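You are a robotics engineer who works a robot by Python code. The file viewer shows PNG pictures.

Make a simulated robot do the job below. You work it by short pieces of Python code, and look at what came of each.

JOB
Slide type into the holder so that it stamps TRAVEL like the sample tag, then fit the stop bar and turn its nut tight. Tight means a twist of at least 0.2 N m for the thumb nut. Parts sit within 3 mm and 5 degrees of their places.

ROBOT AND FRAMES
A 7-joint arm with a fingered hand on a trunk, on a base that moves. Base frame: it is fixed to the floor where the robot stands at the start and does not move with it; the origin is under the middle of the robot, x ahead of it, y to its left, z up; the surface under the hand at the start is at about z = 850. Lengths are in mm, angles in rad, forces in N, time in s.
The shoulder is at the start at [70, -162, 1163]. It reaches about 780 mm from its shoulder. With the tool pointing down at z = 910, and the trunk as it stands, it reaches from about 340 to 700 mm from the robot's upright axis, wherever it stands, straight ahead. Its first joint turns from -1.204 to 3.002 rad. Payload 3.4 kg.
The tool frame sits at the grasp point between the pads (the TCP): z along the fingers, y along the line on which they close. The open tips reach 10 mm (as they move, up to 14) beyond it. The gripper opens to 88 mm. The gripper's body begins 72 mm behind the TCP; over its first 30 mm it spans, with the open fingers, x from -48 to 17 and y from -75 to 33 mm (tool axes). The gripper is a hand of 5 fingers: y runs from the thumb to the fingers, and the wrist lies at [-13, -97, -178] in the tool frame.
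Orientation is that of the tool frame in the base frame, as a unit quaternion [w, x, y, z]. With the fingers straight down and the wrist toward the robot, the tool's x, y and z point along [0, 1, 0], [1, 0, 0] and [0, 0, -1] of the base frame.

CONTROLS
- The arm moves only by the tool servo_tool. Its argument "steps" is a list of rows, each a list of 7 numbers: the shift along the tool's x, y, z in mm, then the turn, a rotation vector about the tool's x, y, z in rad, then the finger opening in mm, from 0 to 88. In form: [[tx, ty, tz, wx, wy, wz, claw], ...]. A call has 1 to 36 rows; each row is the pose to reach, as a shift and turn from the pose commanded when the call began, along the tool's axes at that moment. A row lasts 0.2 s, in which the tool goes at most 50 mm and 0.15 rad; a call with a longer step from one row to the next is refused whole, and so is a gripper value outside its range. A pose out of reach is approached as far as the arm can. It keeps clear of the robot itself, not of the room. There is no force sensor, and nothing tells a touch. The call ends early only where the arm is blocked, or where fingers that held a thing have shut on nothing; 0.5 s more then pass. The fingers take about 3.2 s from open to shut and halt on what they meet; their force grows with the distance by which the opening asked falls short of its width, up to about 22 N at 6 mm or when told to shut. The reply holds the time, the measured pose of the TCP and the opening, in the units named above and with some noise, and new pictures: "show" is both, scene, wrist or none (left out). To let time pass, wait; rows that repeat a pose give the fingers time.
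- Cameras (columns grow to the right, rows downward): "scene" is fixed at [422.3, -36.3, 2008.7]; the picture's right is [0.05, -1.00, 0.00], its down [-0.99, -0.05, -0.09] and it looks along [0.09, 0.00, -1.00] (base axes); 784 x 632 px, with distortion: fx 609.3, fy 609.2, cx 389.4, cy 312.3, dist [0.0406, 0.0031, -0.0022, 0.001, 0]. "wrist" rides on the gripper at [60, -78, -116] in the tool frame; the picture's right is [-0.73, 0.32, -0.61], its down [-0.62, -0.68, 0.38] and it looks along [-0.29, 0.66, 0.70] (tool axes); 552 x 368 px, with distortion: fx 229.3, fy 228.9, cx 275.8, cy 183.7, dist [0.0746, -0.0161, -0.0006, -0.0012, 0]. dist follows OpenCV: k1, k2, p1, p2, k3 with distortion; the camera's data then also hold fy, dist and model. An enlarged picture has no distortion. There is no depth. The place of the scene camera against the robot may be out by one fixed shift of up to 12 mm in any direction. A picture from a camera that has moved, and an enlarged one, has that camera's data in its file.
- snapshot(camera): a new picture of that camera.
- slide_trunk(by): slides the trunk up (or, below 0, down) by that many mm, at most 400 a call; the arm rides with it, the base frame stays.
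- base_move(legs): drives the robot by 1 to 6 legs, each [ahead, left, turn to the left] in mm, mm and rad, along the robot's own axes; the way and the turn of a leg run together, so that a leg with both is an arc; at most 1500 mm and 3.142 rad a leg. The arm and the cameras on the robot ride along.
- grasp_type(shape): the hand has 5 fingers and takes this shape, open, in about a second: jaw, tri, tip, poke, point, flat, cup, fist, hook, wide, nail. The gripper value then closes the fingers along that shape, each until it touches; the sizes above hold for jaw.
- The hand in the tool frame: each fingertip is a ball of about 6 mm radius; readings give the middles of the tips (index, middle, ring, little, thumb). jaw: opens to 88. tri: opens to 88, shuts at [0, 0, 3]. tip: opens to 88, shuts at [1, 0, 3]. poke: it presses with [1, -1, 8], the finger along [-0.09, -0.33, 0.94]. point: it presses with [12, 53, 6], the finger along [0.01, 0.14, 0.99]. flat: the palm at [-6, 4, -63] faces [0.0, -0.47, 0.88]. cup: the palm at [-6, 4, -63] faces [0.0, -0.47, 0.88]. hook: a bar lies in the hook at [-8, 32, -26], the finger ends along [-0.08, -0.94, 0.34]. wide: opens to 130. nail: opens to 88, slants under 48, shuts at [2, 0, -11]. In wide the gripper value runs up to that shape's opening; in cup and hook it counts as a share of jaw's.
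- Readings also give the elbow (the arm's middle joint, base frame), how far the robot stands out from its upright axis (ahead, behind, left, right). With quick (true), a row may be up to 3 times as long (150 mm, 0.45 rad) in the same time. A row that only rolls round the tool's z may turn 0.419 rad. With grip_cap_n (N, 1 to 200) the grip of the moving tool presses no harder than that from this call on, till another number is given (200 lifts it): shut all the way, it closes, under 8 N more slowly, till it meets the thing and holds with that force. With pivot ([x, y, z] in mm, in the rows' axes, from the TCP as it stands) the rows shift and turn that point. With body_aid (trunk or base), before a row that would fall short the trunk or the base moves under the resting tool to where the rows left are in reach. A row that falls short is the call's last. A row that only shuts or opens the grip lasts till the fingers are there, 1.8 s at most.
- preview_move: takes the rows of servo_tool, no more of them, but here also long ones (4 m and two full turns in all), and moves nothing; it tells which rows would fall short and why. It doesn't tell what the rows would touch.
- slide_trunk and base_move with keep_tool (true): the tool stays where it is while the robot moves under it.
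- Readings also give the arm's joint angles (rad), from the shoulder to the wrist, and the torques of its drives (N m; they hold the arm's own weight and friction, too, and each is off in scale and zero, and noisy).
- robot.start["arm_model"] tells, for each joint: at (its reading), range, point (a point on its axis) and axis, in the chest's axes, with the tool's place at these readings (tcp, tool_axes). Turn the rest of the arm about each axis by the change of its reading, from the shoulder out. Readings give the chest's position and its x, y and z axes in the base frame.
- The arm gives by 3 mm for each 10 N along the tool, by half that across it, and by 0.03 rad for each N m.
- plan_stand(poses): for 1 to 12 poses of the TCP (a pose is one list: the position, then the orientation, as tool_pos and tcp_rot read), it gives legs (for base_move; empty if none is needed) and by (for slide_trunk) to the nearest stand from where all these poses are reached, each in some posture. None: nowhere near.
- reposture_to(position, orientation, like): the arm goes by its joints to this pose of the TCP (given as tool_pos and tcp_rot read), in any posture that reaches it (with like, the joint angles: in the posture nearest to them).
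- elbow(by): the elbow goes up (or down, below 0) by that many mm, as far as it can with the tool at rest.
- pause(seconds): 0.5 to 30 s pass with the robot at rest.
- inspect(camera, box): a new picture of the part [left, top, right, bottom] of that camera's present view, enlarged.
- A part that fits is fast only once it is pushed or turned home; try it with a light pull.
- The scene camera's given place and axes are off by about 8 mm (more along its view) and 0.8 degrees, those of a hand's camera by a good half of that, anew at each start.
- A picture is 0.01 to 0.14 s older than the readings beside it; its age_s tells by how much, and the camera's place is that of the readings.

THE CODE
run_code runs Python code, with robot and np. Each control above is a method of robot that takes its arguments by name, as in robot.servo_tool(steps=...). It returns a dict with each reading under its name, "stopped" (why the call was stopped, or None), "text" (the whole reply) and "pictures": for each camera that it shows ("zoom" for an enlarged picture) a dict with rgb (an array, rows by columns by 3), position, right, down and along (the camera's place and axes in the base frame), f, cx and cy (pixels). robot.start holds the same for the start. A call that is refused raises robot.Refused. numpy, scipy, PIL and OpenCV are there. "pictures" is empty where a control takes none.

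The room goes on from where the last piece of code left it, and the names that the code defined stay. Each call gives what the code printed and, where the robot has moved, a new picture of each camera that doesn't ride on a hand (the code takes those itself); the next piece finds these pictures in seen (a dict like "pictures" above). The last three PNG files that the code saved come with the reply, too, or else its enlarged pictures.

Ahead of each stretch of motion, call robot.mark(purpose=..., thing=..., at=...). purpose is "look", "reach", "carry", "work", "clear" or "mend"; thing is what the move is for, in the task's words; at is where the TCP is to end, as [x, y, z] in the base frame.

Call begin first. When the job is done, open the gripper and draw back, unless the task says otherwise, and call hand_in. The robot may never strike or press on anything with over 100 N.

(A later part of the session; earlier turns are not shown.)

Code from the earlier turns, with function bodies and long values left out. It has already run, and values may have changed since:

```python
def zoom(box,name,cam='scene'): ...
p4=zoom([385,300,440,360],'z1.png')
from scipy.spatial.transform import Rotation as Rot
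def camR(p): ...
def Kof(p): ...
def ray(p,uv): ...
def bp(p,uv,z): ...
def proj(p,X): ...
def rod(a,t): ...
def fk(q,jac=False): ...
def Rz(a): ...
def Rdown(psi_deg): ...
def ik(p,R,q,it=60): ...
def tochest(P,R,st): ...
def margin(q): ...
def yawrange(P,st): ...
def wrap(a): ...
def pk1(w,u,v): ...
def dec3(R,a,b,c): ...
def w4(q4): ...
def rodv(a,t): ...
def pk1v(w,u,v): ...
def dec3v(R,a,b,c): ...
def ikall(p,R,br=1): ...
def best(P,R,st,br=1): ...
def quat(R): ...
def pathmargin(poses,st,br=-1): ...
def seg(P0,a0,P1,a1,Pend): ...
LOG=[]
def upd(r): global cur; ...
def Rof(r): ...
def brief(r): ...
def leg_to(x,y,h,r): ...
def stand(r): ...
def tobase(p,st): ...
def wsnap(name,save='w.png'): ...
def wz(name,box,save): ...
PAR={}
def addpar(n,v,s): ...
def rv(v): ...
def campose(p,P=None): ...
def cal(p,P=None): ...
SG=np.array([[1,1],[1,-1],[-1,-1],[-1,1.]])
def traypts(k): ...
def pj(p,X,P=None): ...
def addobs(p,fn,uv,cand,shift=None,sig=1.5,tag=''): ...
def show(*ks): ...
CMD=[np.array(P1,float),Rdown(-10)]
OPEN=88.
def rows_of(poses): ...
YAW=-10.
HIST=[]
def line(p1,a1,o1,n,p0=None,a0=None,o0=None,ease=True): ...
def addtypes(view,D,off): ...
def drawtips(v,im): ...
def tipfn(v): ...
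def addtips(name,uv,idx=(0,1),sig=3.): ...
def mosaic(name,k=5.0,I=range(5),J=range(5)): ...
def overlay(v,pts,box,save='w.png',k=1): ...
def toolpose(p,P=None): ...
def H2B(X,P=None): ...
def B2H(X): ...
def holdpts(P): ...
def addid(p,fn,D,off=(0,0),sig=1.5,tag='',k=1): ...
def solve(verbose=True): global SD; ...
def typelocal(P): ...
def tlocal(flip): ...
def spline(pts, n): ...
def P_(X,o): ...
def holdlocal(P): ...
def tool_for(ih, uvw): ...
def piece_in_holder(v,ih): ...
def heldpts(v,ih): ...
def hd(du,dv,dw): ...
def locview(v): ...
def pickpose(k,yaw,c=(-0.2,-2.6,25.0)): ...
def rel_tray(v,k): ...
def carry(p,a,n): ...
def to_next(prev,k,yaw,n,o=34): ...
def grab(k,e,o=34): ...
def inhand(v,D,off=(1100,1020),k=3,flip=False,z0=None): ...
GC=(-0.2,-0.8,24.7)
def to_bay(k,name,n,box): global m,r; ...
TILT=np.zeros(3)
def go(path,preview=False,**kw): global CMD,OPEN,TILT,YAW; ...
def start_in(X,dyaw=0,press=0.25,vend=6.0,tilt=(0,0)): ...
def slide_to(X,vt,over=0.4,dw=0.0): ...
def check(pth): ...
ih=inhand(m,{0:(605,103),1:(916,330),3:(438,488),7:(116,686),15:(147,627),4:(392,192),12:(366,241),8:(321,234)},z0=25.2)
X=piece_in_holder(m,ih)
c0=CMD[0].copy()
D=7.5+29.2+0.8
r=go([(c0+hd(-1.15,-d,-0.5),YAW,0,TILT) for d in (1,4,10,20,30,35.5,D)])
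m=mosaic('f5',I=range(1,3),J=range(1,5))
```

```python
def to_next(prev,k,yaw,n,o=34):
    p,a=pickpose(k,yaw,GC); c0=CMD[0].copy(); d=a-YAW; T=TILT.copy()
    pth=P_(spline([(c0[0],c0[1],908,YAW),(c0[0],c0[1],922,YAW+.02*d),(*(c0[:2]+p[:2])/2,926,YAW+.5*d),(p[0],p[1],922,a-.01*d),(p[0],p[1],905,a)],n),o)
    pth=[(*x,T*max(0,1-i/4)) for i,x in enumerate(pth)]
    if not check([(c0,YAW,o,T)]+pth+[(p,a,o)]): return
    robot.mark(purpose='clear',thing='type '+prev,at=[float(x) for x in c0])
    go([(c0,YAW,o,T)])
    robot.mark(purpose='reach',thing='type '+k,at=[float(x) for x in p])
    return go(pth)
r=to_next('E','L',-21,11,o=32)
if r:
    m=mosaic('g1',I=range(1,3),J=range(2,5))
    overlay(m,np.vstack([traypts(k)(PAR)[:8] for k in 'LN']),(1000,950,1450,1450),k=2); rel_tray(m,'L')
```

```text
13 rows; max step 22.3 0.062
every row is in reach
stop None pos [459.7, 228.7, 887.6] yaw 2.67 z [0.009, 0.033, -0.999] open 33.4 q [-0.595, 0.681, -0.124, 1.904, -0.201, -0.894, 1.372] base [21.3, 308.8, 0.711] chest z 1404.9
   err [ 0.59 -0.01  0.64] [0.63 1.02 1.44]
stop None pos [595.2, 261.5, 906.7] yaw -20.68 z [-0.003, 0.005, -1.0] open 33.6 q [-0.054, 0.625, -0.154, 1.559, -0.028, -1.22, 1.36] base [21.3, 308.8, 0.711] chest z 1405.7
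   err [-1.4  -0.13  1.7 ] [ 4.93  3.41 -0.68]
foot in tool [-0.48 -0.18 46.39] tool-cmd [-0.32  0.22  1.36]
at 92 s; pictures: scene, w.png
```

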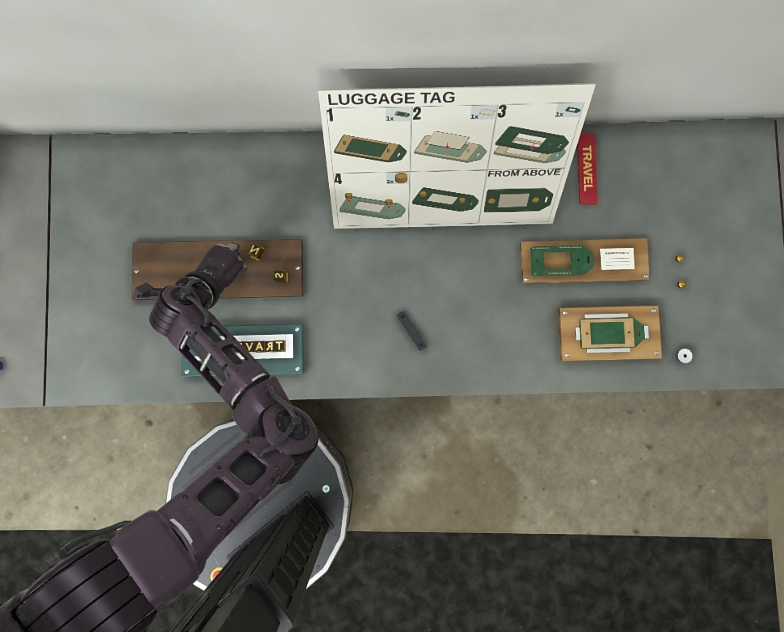

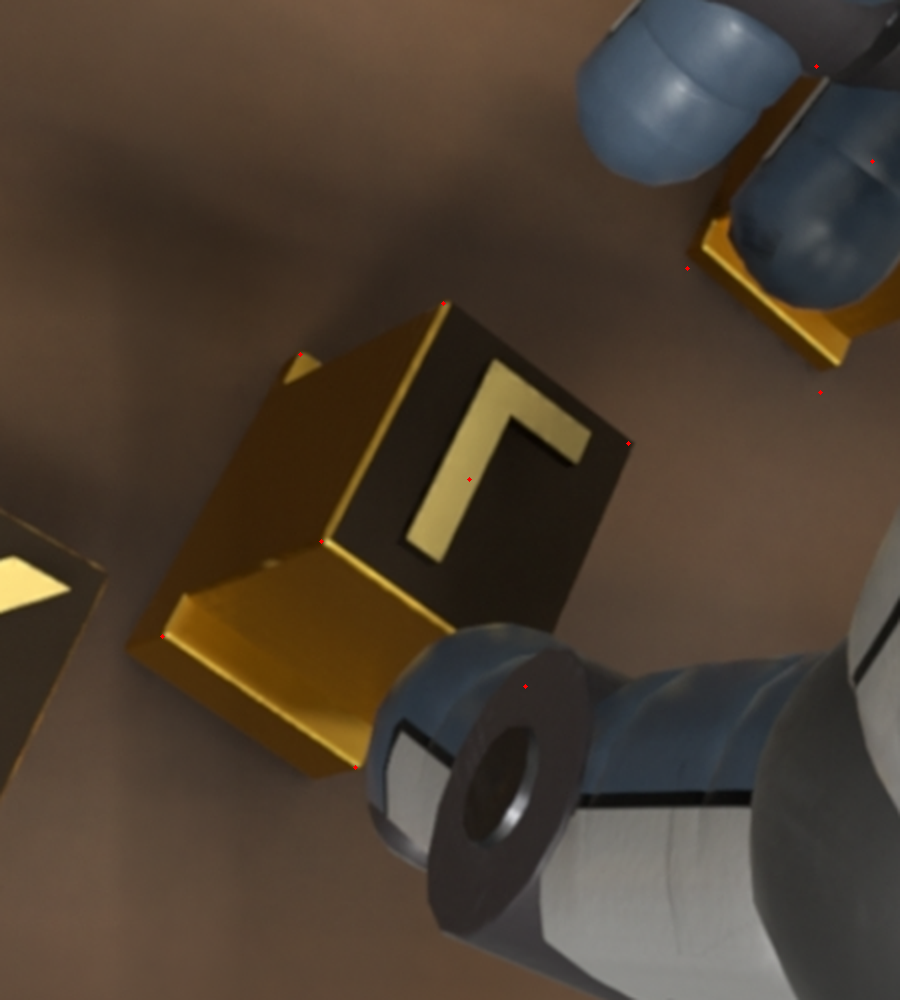

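```python
addid(m,traypts('L'),{2:(447,302),3:(634,442),1:(327,541),6:(303,353),5:(166,635),4:(361,766)},(1000,950),k=2,tag='g1',sig=1.2)
locview(m); e=rel_tray(m,'L')
GC=(-0.5,-0.8,24.5)
r=grab('L',e*[1,1,1.6],30)
m=mosaic('g2',I=range(2,3),J=range(2,4)); print(toolpose(m)[0])
overlay(m,traypts('L')(PAR),(1100,1020,1450,1360),'w2.png',k=3)
```

```text
vg1 [-0.06  0.21 -0.3   0.06  0.17 -1.13] sd [0.21 0.3  0.53 3.45 3.34 3.25] maxres 0.5
foot in tool [-0.66 -0.05 46.09] tool-cmd [-0.38  0.43  1.06]
stop None pos [597.0, 261.4, 882.9] yaw -20.52 z [-0.003, 0.005, -1.0] open 14.5 q [-0.037, 0.592, -0.169, 1.466, -0.063, -1.147, 1.372] base [21.3, 308.8, 0.711] chest z 1405.8
   err [-0.08 -0.08 -0.72] [4.93 3.41 2.11]
[[8.0, 12.2, 3.6], [-6.6, 12.7, 4.2], [-20.9, -6.3, -49.7], [-30.0, -6.7, -55.2], [0.2, -15.5, 2.0]]
[595.5  261.71 883.24]
at 95 s; pictures: scene, w2.png
```

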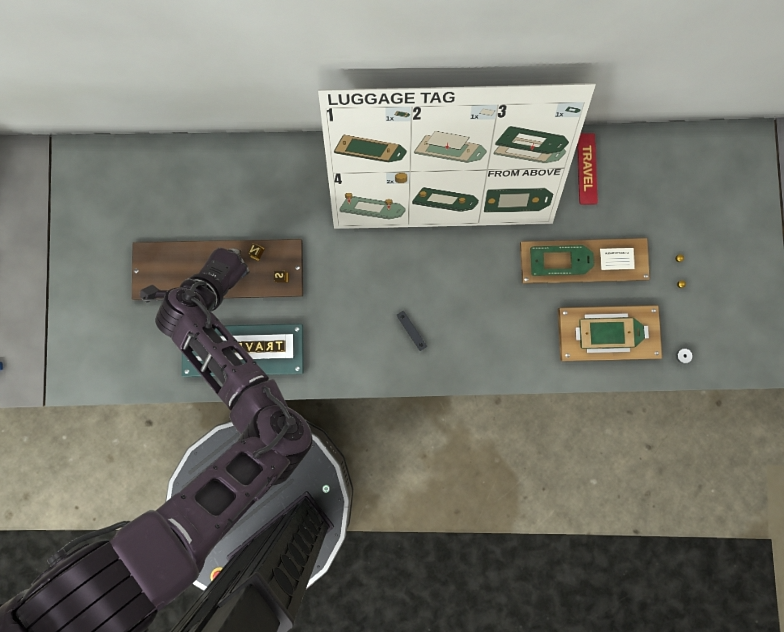

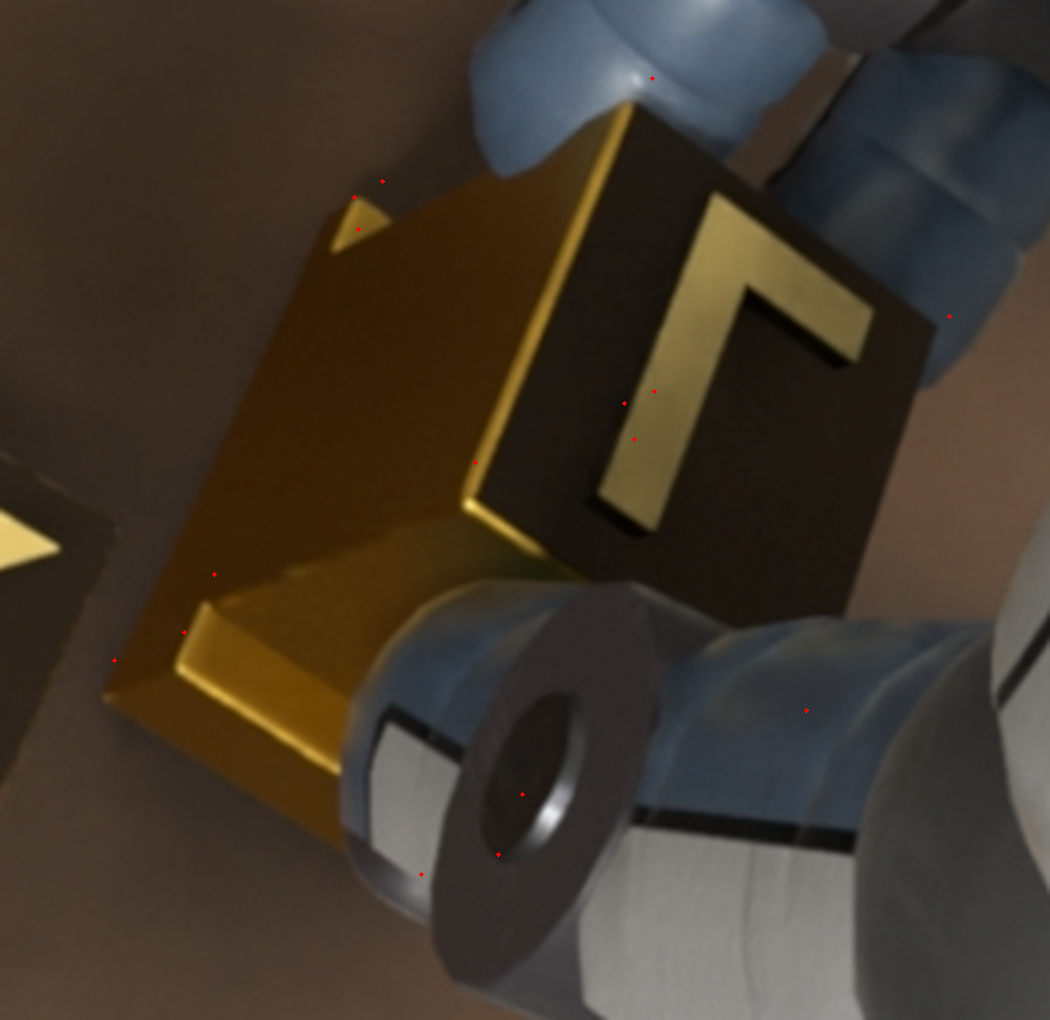

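```python
ih=inhand(m,{0:(629,103),1:(937,326),3:(470,505),7:(180,666),15:(208,604),4:(358,198),12:(333,251),11:(104,697),8:(328,217)},flip=True,z0=23.6)
to_bay('L','g3',31,(600,700,1600,1700))
```

```text
foot centre in tool [ 0.   -0.56 23.81] rot deg [-0.14  0.34 -2.6 ] maxres 1.6
33 rows; max step 35.5 0.139
every row is in reach
stop None pos [454.9, 289.1, 893.0] yaw -179.19 z [-0.004, -0.004, -1.0] open 15.6 q [0.686, 0.951, -1.426, 1.276, 1.803, -1.257, -2.323] base [21.3, 308.8, 0.711] chest z 1404.9
   err [ 1.05 -0.11 -0.02] [-4.28  4.2  -3.77]
foot [-0.1  29.47  5.73] rot deg [ 0.56 -0.37 -0.2 ] corner z [5.9  5.73 5.57 5.74] tool-cmd [ 0.03 -0.43 -0.26]
at 102 s; pictures: scene, w.png, w2.png
```

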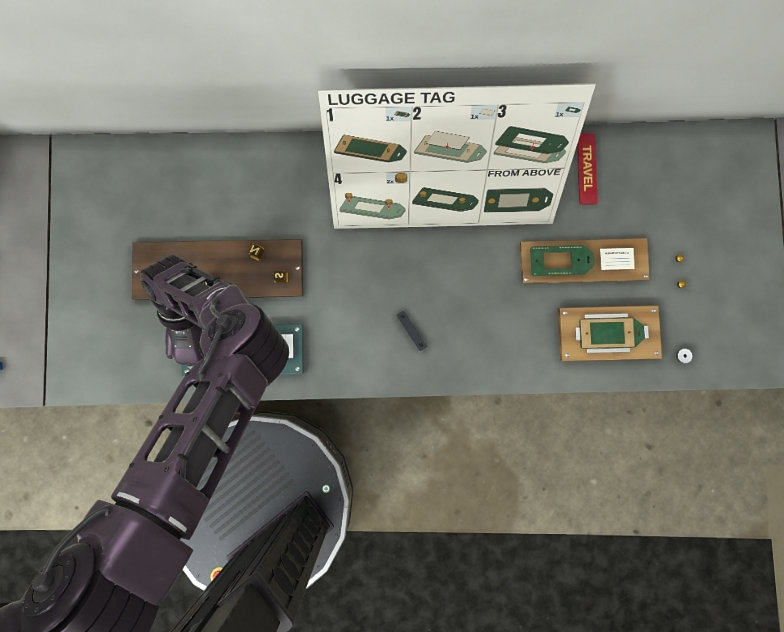

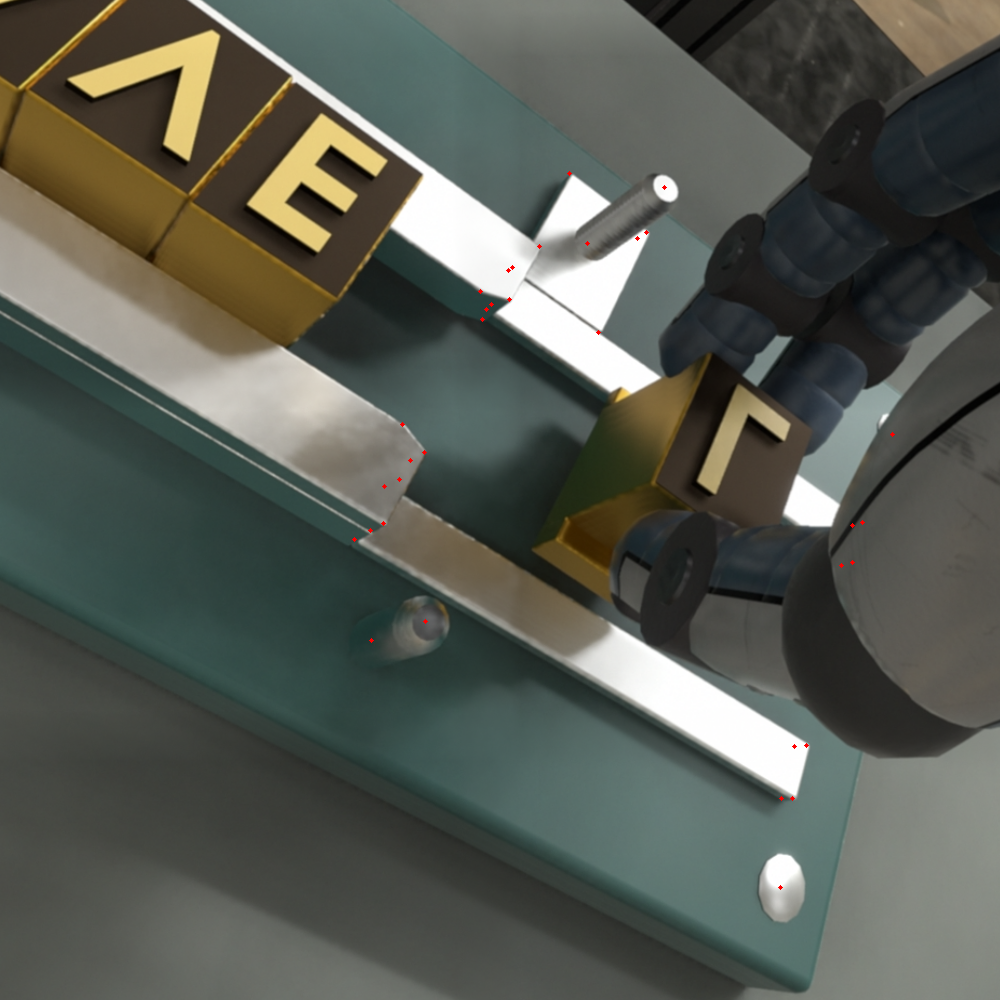

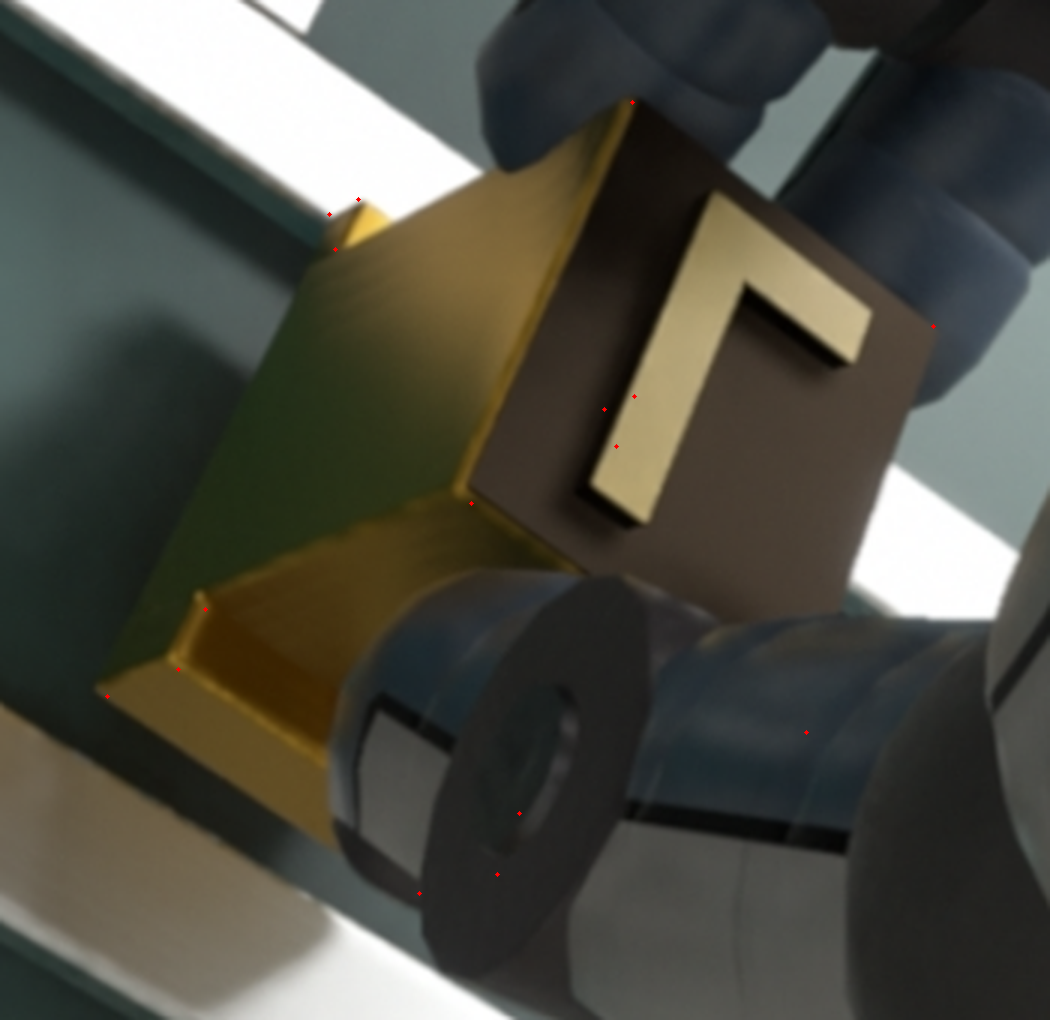

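```python
addid(m,holdpts,{0:(795,798),1:(809,745),18:(782,888),16:(428,623),17:(666,188),36:(648,232),37:(571,174),38:(601,332),9:(541,246),8:(511,299),7:(482,290),5:(426,453),6:(405,425),4:(386,524),26:(358,541)},(600,700),tag='g3',sig=1.3)
locview(m)
ih=inhand(m,{0:(630,101),1:(937,329),3:(461,491),7:(173,657),15:(202,596),4:(365,203),12:(340,249),11:(97,688),8:(331,221)},flip=True,z0=23.8); X=piece_in_holder(m,ih)
def rot_in_holder(v,ih):
    pt,Rt=toolpose(v); return np.degrees(Rot.from_matrix(Rz(np.radians(PAR['hold'][2])).T@Rt@ih[1]@Rz(np.pi*ih[2])).as_rotvec())
w=rot_in_holder(m,ih); print(w)
f=X[8:12].mean(0)
if abs(f[0])<1.5 and 4.5<f[2]<7.5 and abs(w).max()<4:
    robot.mark(purpose='work',thing='type L',at=[float(x) for x in CMD[0]+hd(0,-41,-5.7)])
    r=start_in(X,-w[2],press=0.3,vend=7,tilt=-0.6*w[:2]); print(r['fingertips'],r['joint torques'],LOG[-2]['joint torques'])
    m=mosaic('g4',I=range(1,3),J=range(2,5))
    piece_in_holder(m,ih)
    overlay(m,holdpts(PAR),(900,850,1650,1750),k=1.3)
    overlay(m,heldpts(m,ih),(1100,1020,1450,1360),'w2.png',k=3)
```

```text
vg3 [-0.04 -0.25 -0.31 -0.02 -1.07 -1.  ] sd [0.11 0.08 0.2  2.41 2.56 1.36] maxres 1.4
foot centre in tool [-0.03 -0.62 23.91] rot deg [ 0.14 -0.21 -0.84] maxres 1.6
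foot [-0.06 29.25  5.33] rot deg [ 0.02 -0.01 -2.01] corner z [5.33 5.33 5.32 5.33] tool-cmd [-0.01 -0.69 -0.57]
[-0.02  0.01 -2.01]
stop None pos [456.0, 266.6, 888.7] yaw -176.84 z [0.0, -0.0, -1.0] open 15.0 q [0.658, 0.976, -1.424, 1.264, 1.792, -1.255, -2.395] base [21.3, 308.9, 0.711] chest z 1404.9
   err [ 0.68 -0.38  1.31] [-0.26  0.13  2.16]
[[7.5, 12.8, 3.0], [-7.4, 13.4, 3.9], [-21.0, -2.9, -55.2], [-31.2, -4.7, -58.7], [0.2, -15.5, 2.0]] [8.37, 4.91, 3.19, -1.22, 0.15, -0.36, 0.02] [8.5, 4.98, 3.77, 0.07, 0.32, -0.3, 0.14]
foot [0.87 7.36 0.89] rot deg [-0.17  0.14  0.38] corner z [0.83 0.88 0.95 0.89] tool-cmd [ 0.77 -0.35  0.61]
at 103 s; pictures: scene, w.png, w2.png
```

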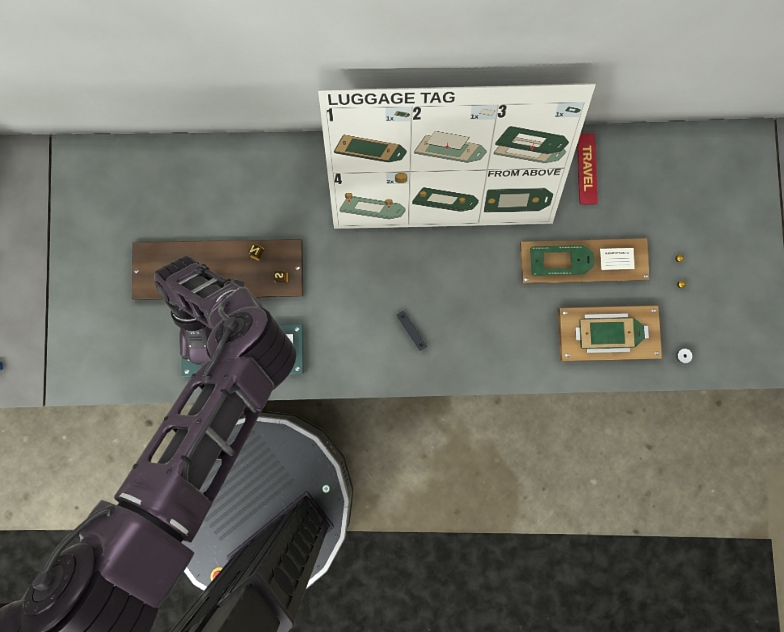

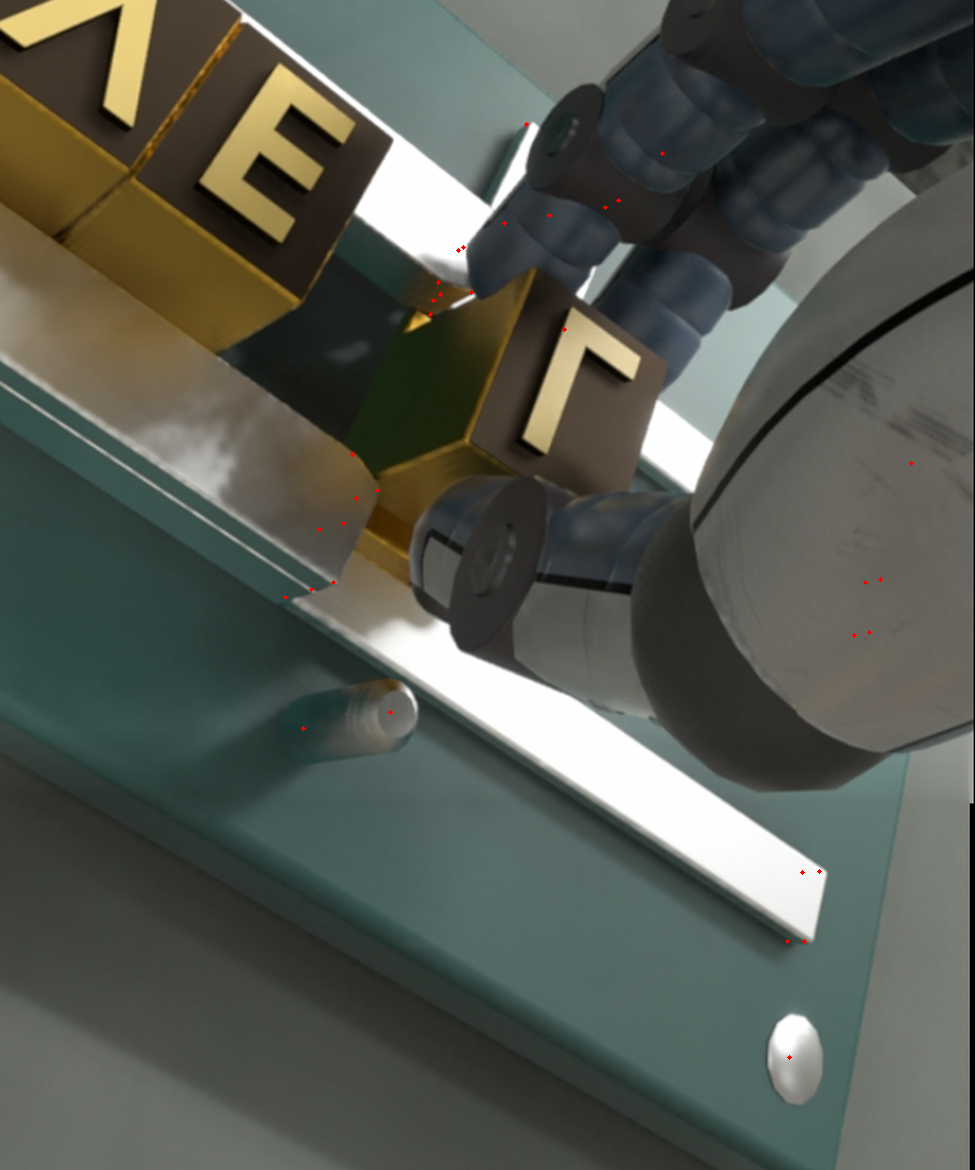

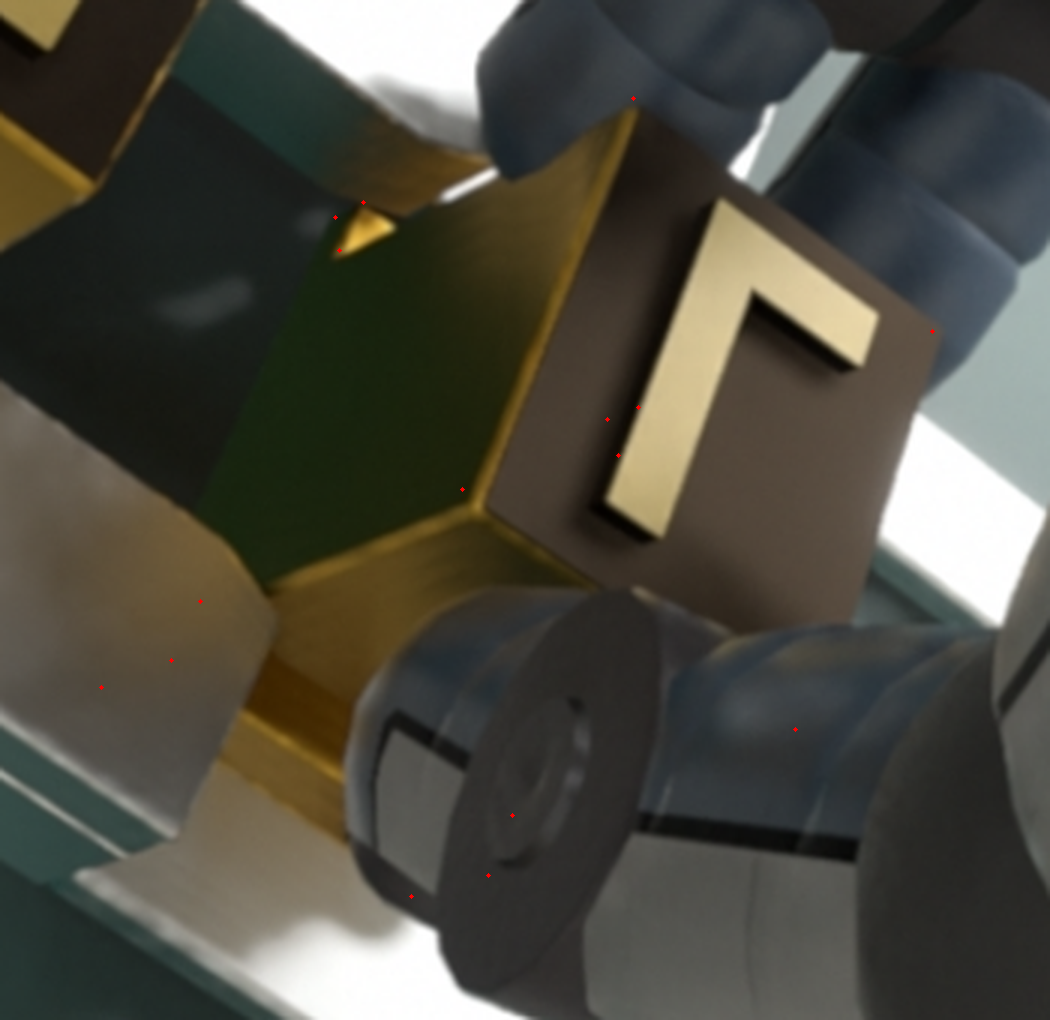

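```python
addid(m,holdpts,{0:(811,940),1:(827,872),18:(795,1058),16:(396,713),5:(379,490),6:(356,455),4:(337,583),26:(292,600),37:(531,123),8:(475,291)},(900,850),k=1.3,tag='g4',sig=1.5)
locview(m)
ih=inhand(m,{0:(632,110),1:(943,331),3:(478,509),12:(335,257),4:(360,208)},flip=True,z0=23.9); X=piece_in_holder(m,ih)
print(X[4:8])
```

```text
vg4 [-0.04 -0.18 -0.58 -2.44 -1.65 -1.86] sd [0.16 0.15 0.32 2.72 3.16 1.78] maxres 1.4
foot centre in tool [-0.33 -0.91 23.59] rot deg [ 0.21  0.15 -2.92] maxres 1.7
foot [1.16 7.41 0.63] rot deg [0.34 0.29 2.35] corner z [0.61 0.51 0.64 0.74] tool-cmd [ 0.74 -0.53  0.03]
[[-11.31  -1.86   3.17]
 [-12.03  15.65   3.07]
 [ 13.58  16.73   6.86]
 [ 14.29  -0.78   6.97]]
at 103 s; pictures: none, as the robot has not moved
```

```python
c0=CMD[0].copy(); D=7.4+11.2+1.3
r=go([(c0+hd(-1.3,-d,-0.25),YAW-1.5,0,TILT) for d in (0.8,3.5,8,14,18.3,D)]); print(r['fingertips'],r['joint torques'])
m=mosaic('g5',I=range(0,3),J=range(1,5))
piece_in_holder(m,ih)
overlay(m,holdpts(PAR),(300,500,1650,1750))
print('bar',bp(cal(p4),[(293,111),(221,159),(474,539),(546,490),(284,175),(482,474)],858))
pb=zoom([390,305,434,355],'z1.png'); print({k:v for k,v in pb.items() if k in('f','cx','cy')})
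```

```text
stop None pos [456.1, 248.1, 887.2] yaw -178.54 z [-0.004, 0.001, -1.0] open 15.0 q [0.623, 1.019, -1.408, 1.272, 1.815, -1.236, -2.424] base [21.3, 308.9, 0.711] chest z 1404.5
   err [0.82 1.06 0.06] [ 1.1   4.4  -1.39]
[[7.5, 12.8, 3.0], [-7.7, 13.0, 3.7], [-21.0, -2.9, -55.2], [-31.2, -4.7, -58.7], [-1.1, -15.3, 2.0]] [6.18, 7.64, 2.48, -1.37, -0.23, -0.66, 0.12]
foot [ -1.13 -11.32   0.23] rot deg [0.06 0.05 0.87] corner z [0.23 0.21 0.24 0.25] tool-cmd [-0.23  0.49 -0.11]
bar [[ 539.74  -67.11  858.  ]
 [ 530.61  -54.53  858.  ]
 [ 464.42 -102.04  858.  ]
 [ 473.62 -114.58  858.  ]
 [ 528.17  -65.91  858.  ]
 [ 476.04 -103.09  858.  ]]
{'f': 7747.1, 'cx': 105.0, 'cy': 93.0}
at 105 s; pictures: scene, w.png, z1.png
```

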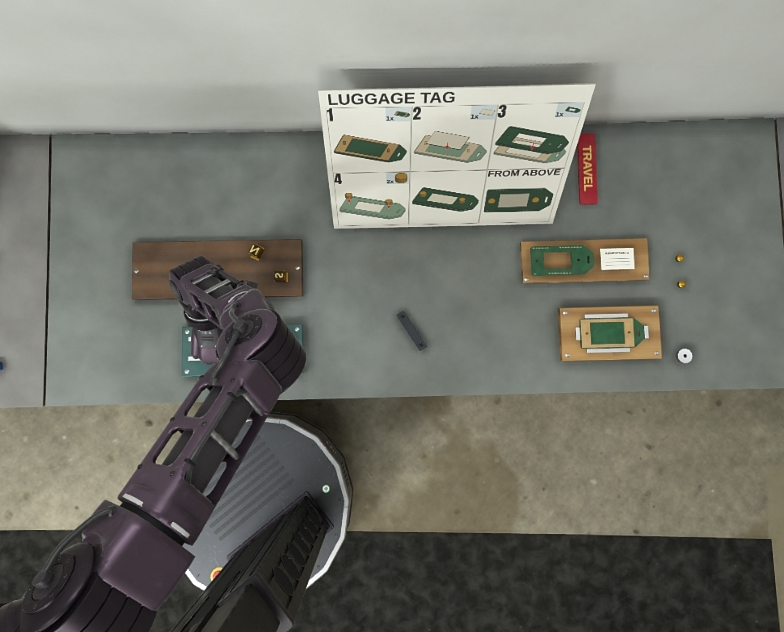

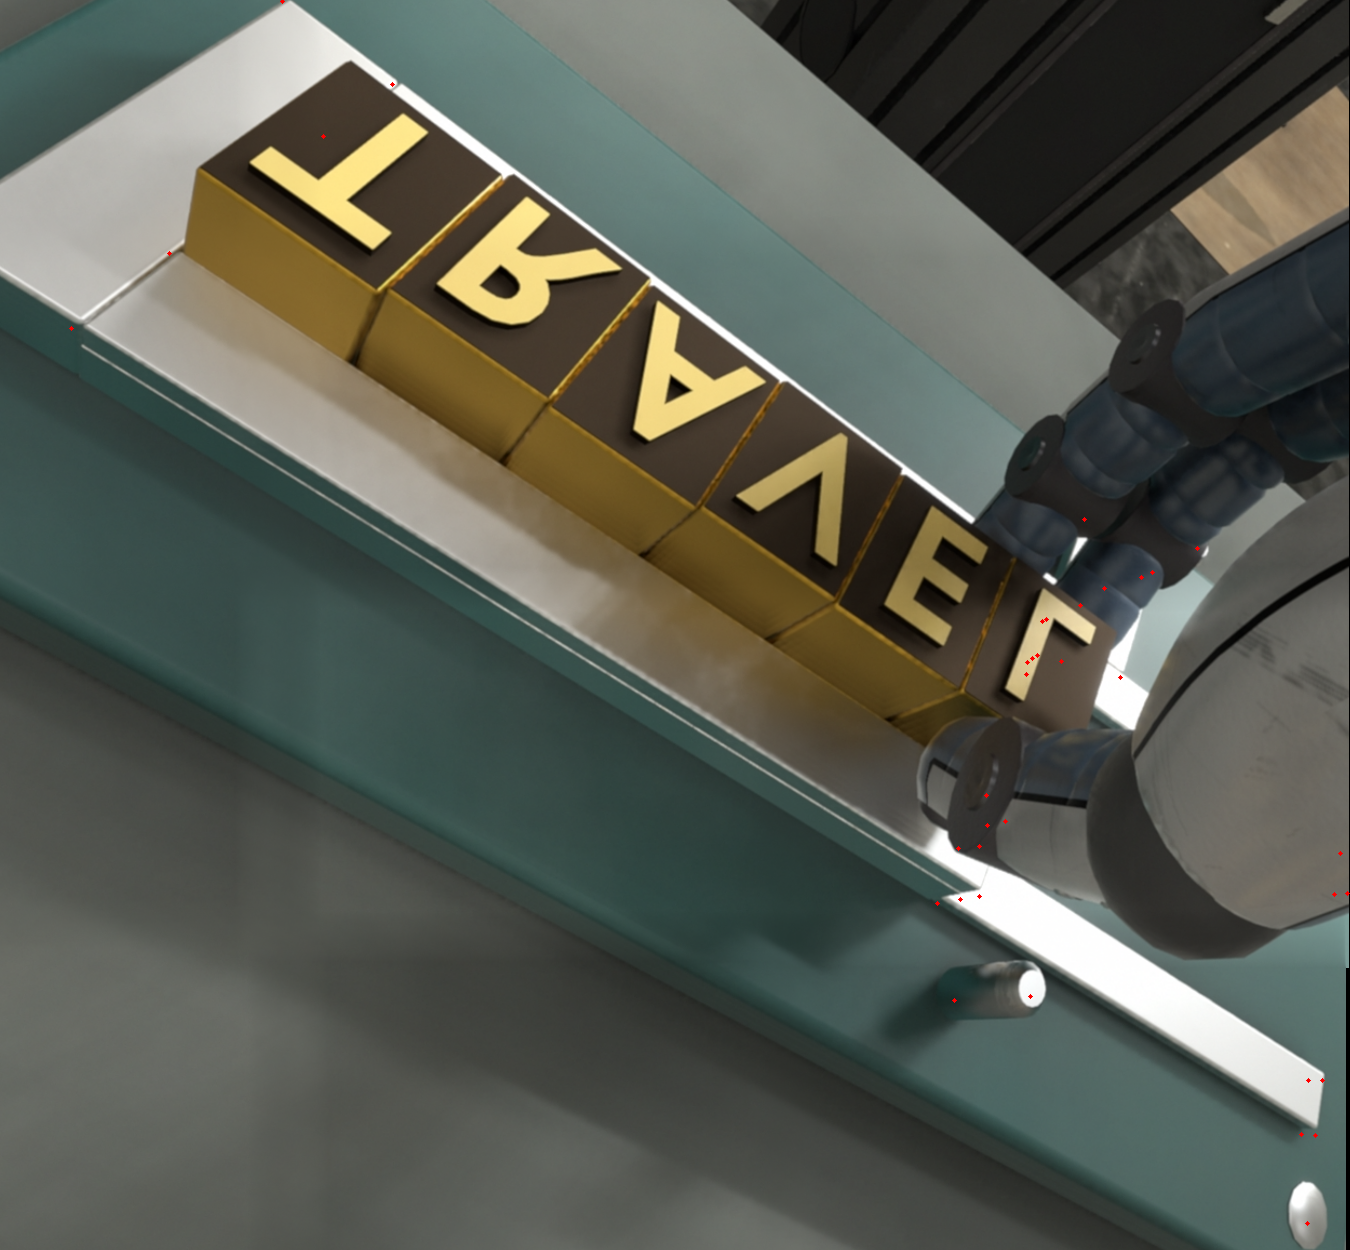

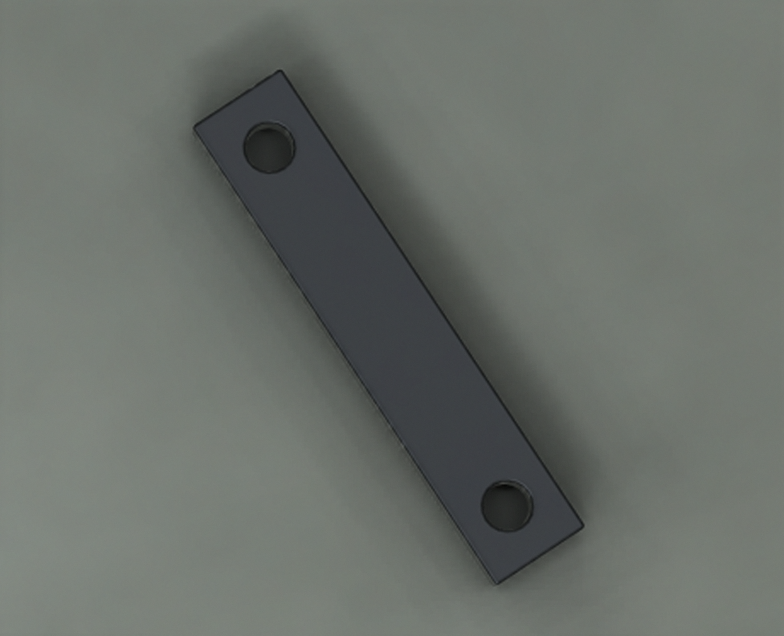

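```python
st=stand(cur)
for dz in (0,-40,-60,-90):
    s=(*st[:3],st[3]+dz); print(dz)
    for P,a in (([502,-84,860],35.5),([502,-84,860],215.5),([454,268,875],3.6),([454,268,910],3.6),([454,268,875],183.6)):
        print('  ',P,a,*best(P,Rdown(a),s,-1))
c0=CMD[0].copy(); T=TILT.copy(); pbar=np.array([502.1,-84.5,955]); a=35.5; d=a-YAW
pth=P_(spline([(c0[0],c0[1],915,YAW),(c0[0],c0[1]-5,935,YAW+.02*d),(478,90,955,YAW+.55*d),(*pbar,a)],23),88)
pth=[(x[0],x[1],27 if i<2 else 88,T*max(0,1-i/4)) for i,x in enumerate(pth)]
check(pth)
```

```text
0
   [502, -84, 860] 35.5 -2 None None
   [502, -84, 860] 215.5 -2 None None
   [454, 268, 875] 3.6 0.48157683869930085 26.0 [-0.44  0.1   0.26  1.83 -0.13 -0.87  0.56]
   [454, 268, 910] 3.6 0.3368314266916687 20.0 [-0.43  0.03  0.34  1.98 -0.08 -0.99  0.42]
   [454, 268, 875] 183.6 0.3756131432956189 134.0 [ 0.99  0.87 -2.09  1.13  2.24 -1.04 -2.61]
-40
   [502, -84, 860] 35.5 0.37160747702093827 65.0 [-0.49  0.74  0.88  0.61  1.7  -1.04 -1.64]
   [502, -84, 860] 215.5 0.21302613425100125 152.0 [ 0.38  1.1  -1.57  0.45  1.96 -1.19  2.47]
   [454, 268, 875] 3.6 0.317132174988665 20.0 [-0.43  0.03  0.35  2.   -0.08 -1.    0.42]
   [454, 268, 910] 3.6 0.18534727053078964 20.0 [-0.44  0.04  0.36  2.13 -0.05 -1.13  0.4 ]
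   [454, 268, 875] 183.6 0.3659458302180352 134.0 [ 1.15  0.95 -2.2   1.32  2.22 -1.03 -2.52]
-60
   [502, -84, 860] 35.5 0.47427007880871375 83.0 [-0.68  0.78  0.72  0.77  1.95 -0.93 -1.55]
   [502, -84, 860] 215.5 0.275903169130713 158.0 [ 0.51  1.23 -1.79  0.67  2.03 -1.14  2.55]
   [454, 268, 875] 3.6 0.24054588385714853 20.0 [-0.44  0.04  0.35  2.07 -0.06 -1.08  0.41]
   [454, 268, 910] 3.6 0.11463423195622652 20.0 [-0.44  0.05  0.37  2.2  -0.04 -1.21  0.39]
   [454, 268, 875] 183.6 0.3584379650236449 131.0 [ 1.2   1.   -2.18  1.4   2.17 -1.06 -2.46]
-90
   [502, -84, 860] 35.5 0.404776319011694 74.0 [-0.73  0.72  0.92  0.95  1.74 -1.01 -1.39]
   [502, -84, 860] 215.5 0.29008591656016014 158.0 [ 0.72  1.35 -1.98  0.87  2.01 -1.12  2.62]
   [454, 268, 875] 3.6 0.13201031616726072 20.0 [-0.44  0.05  0.37  2.18 -0.04 -1.19  0.39]
   [454, 268, 910] 3.6 0.014612107755295145 20.0 [-0.42  0.07  0.39  2.3  -0.01 -1.33  0.38]
   [454, 268, 875] 183.6 0.31848708542895343 128.0 [ 1.29  1.07 -2.19  1.51  2.13 -1.1  -2.4 ]
23 rows; max step 19.3 0.14
every row is in reach
at 105 s; pictures: scene
```

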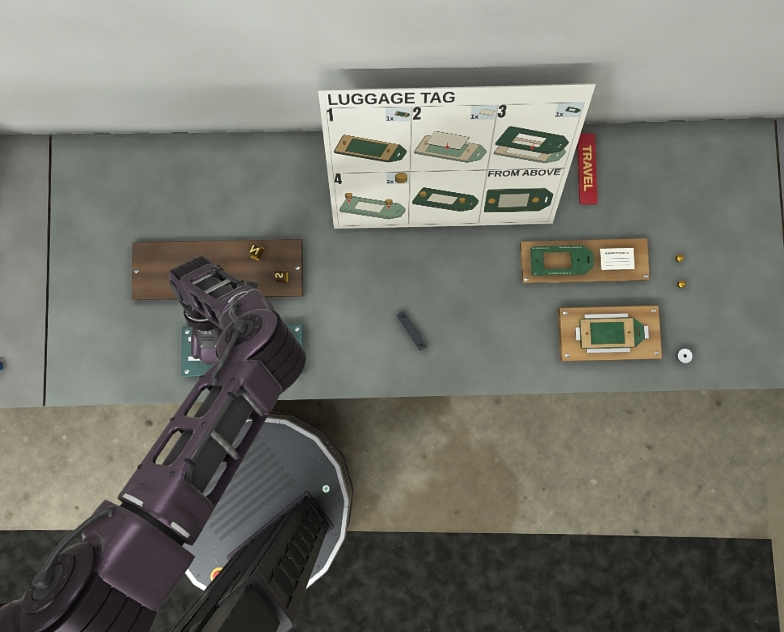

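```python
pbar=np.array([502.1,-84.5,932])
pth=P_(spline([(c0[0],c0[1],915,YAW),(c0[0],c0[1]-5,932,YAW+.02*d),(478,90,934,YAW+.55*d),(*pbar,a)],23),88)
pth=[(x[0],x[1],27 if i<2 else 88,T*max(0,1-i/4)) for i,x in enumerate(pth)]
if check(pth):
    robot.mark(purpose='clear',thing='type L',at=[float(x) for x in c0])
    go([(c0,YAW,27,T)])
    robot.mark(purpose='reach',thing='stop bar',at=[502,-84.5,861])
    r=go(pth)
    z_before=r['chest position'][2]
    r=upd(robot.slide_trunk(by=-50)); brief(r); CMD[0][2]-=50; print(r['fingertips'])
    m=mosaic('h1',I=range(1,3),J=range(1,5))
    BX=bp(cal(p4),[(293,111),(221,159),(474,539),(546,490),(284,175),(482,474)],860)
    overlay(m,np.vstack([BX,tipfn(m)(PAR)[[0,1,4]]]),(800,750,1650,1800))
    print(toolpose(m)[0])
```

```text
23 rows; max step 19.2 0.139
every row is in reach
stop None pos [455.4, 245.9, 887.5] yaw -178.54 z [-0.003, -0.0, -1.0] open 27.2 q [0.623, 1.019, -1.41, 1.271, 1.813, -1.237, -2.424] base [21.3, 308.8, 0.711] chest z 1405.0
   err [ 0.12 -1.14  0.36] [-0.3   2.96 -1.39]
stop None pos [500.7, -84.8, 931.5] yaw 35.49 z [-0.001, 0.007, -1.0] open 80.5 q [-0.972, 0.93, 0.41, 0.929, 2.609, -0.7, -1.719] base [21.3, 308.8, 0.711] chest z 1405.5
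   err [-1.4 -0.3 -0.5] [ 7.17  0.81 -0.24]
stop None pos [500.7, -83.6, 881.1] yaw 35.49 z [0.0, 0.004, -1.0] open 80.5 q [-0.97, 0.929, 0.412, 0.927, 2.604, -0.698, -1.719] base [21.3, 308.8, 0.711] chest z 1355.2
[[6.5, 48.5, 3.1], [-6.8, 49.9, 3.5], [-21.1, -6.2, -46.6], [-30.0, -6.4, -52.2], [0.1, -49.3, 1.0]]
[500.24 -83.91 880.77]
at 115 s; pictures: scene, w.png
```

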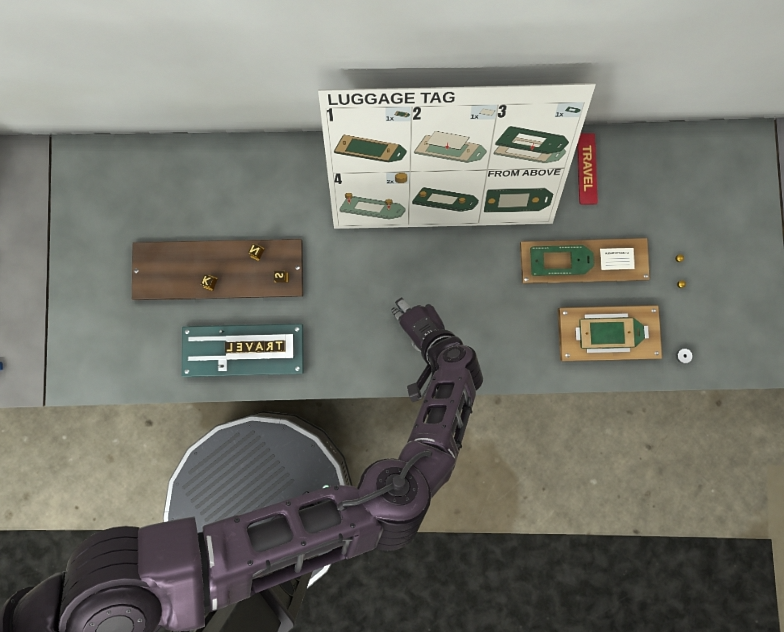

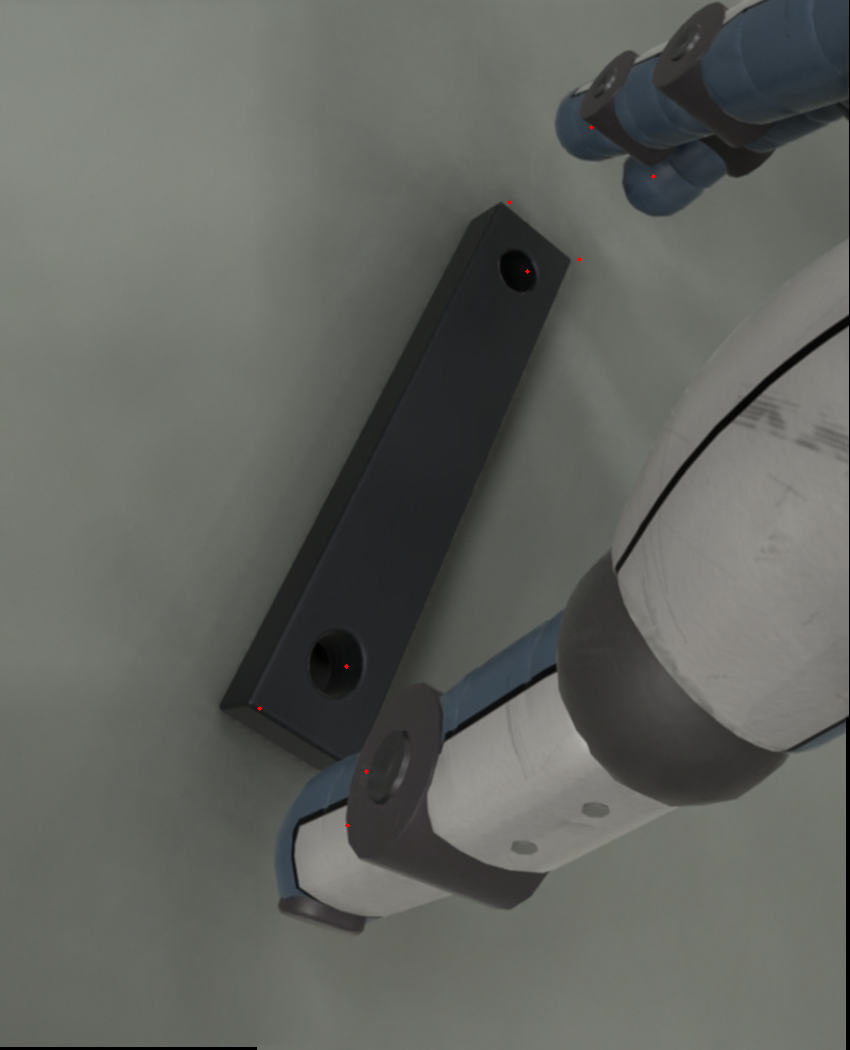

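```python
def bright(v,box,k,save='w.png',g=0.55,pts=None):
    q=dict(v); q['rgb']=((v['rgb']/255.)**g*255).astype(np.uint8); overlay(q,pts,box,save,k)
addpar('bar',[502,-84.5,35.5],[20,20,5]); addpar('bdim',[81,15.5,10,64],[3,2,3,1]); addpar('ztab',[850],[1.0])
def barlocal(P):
    L,W,H,Sx=P['bdim']
    return np.vstack([np.c_[SG*[L/2,W/2],[H]*4],np.c_[SG*[L/2,W/2],[0]*4],[[Sx/2,0,H],[-Sx/2,0,H],[Sx/2,0,0],[-Sx/2,0,0]]])
def barpts(P):
    x,y,a=P['bar']; return barlocal(P)@Rz(np.radians(a)).T+[x,y,P['ztab'][0]]
addid(pb,barpts,{0:(194,128),1:(280,70),2:(583,525),3:(497,583),8:(269.5,147),9:(507,506)},tag='sbar')
addid(m,barpts,{0:(501,203),1:(571,260),3:(251,704),4:(471,222),7:(220,707),8:(518,271),9:(336.5,663)},(800,750),tag='h1bar')
solve(); show('sc','he','hold','bar','bdim','ztab','vh1','pin')
pt,Rt=toolpose(m); print((barpts(PAR)-pt)@Rt,pt-CMD[0])
bright(m,(980,1330,1280,1720),3,pts=barpts(PAR)); bright(m,(1220,820,1520,1080),3,'w2.png',pts=barpts(PAR))
pz=zoom([205,315,305,380],'z1.png')
```

```text
cost 194.41988039883782 bad [('a1S', [-0.2, -1.1, 1.2, 4.9, 1.3, -0.5, 0.2, -0.1]), ('b4', [-2.3, -5.3, 2.4, 3.1, -0.0, 0.6, -0.6, -1.3, -0.9, 0.6, 0.0, -0.8, 1.7, 1.4, -0.2, -0.2]), ('c3', [0.1, -0.5, -0.3, -1.7, 0.2, -0.9, -0.1, 1.2, 0.3, -0.0, 0.2, 0.1, 0.7, 0.1, 0.3, 0.9, -0.0, -0.5, 0.9, 0.2, 0.8, -0.0, 1.0, 1.0, -0.2, 0.0, 1.3, 1.1, -1.7, 0.2, -5.5, -1.7])]
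sc [  1.37  -0.81  -0.41  -6.49  -6.83 -14.91] +- [2.32 2.43 1.29 2.11 1.97 1.06]
he [-1.65  5.96  3.52 -2.22  4.63 -7.15] +- [0.22 0.21 0.32 1.19 1.1  1.24]
hold [456.13 259.33   3.63 863.56] +- [0.14 0.15 0.06 0.4 ]
bar [501.8  -84.11  35.62] +- [0.39 0.35 0.13]
bdim [81.25 15.42  8.66 63.96] +- [0.22 0.17 0.33 0.24]
ztab [849.69] +- [0.63]
vh1 [-0.01 -0.15  0.06 -0.12  0.05  0.01] +- [0.33 0.33 0.37 1.96 1.96 1.74]
pin [ 30.06   8.44 -34.06   8.57  15.82  23.96] +- [0.07 0.07 0.07 0.07 0.26 0.24]
[[  6.75  41.83  22.58]
 [ -8.67  41.86  22.52]
 [ -8.84 -39.39  22.38]
 [  6.58 -39.42  22.44]
 [  6.71  41.81  31.24]
 [ -8.71  41.84  31.18]
 [ -8.87 -39.4   31.04]
 [  6.54 -39.43  31.1 ]
 [ -0.98  33.2   22.53]
 [ -1.11 -30.76  22.42]
 [ -1.01  33.19  31.19]
 [ -1.15 -30.78  31.09]] [-1.87  0.44 -1.16]
at 117 s; pictures: w.png, w2.png, z1.png
```

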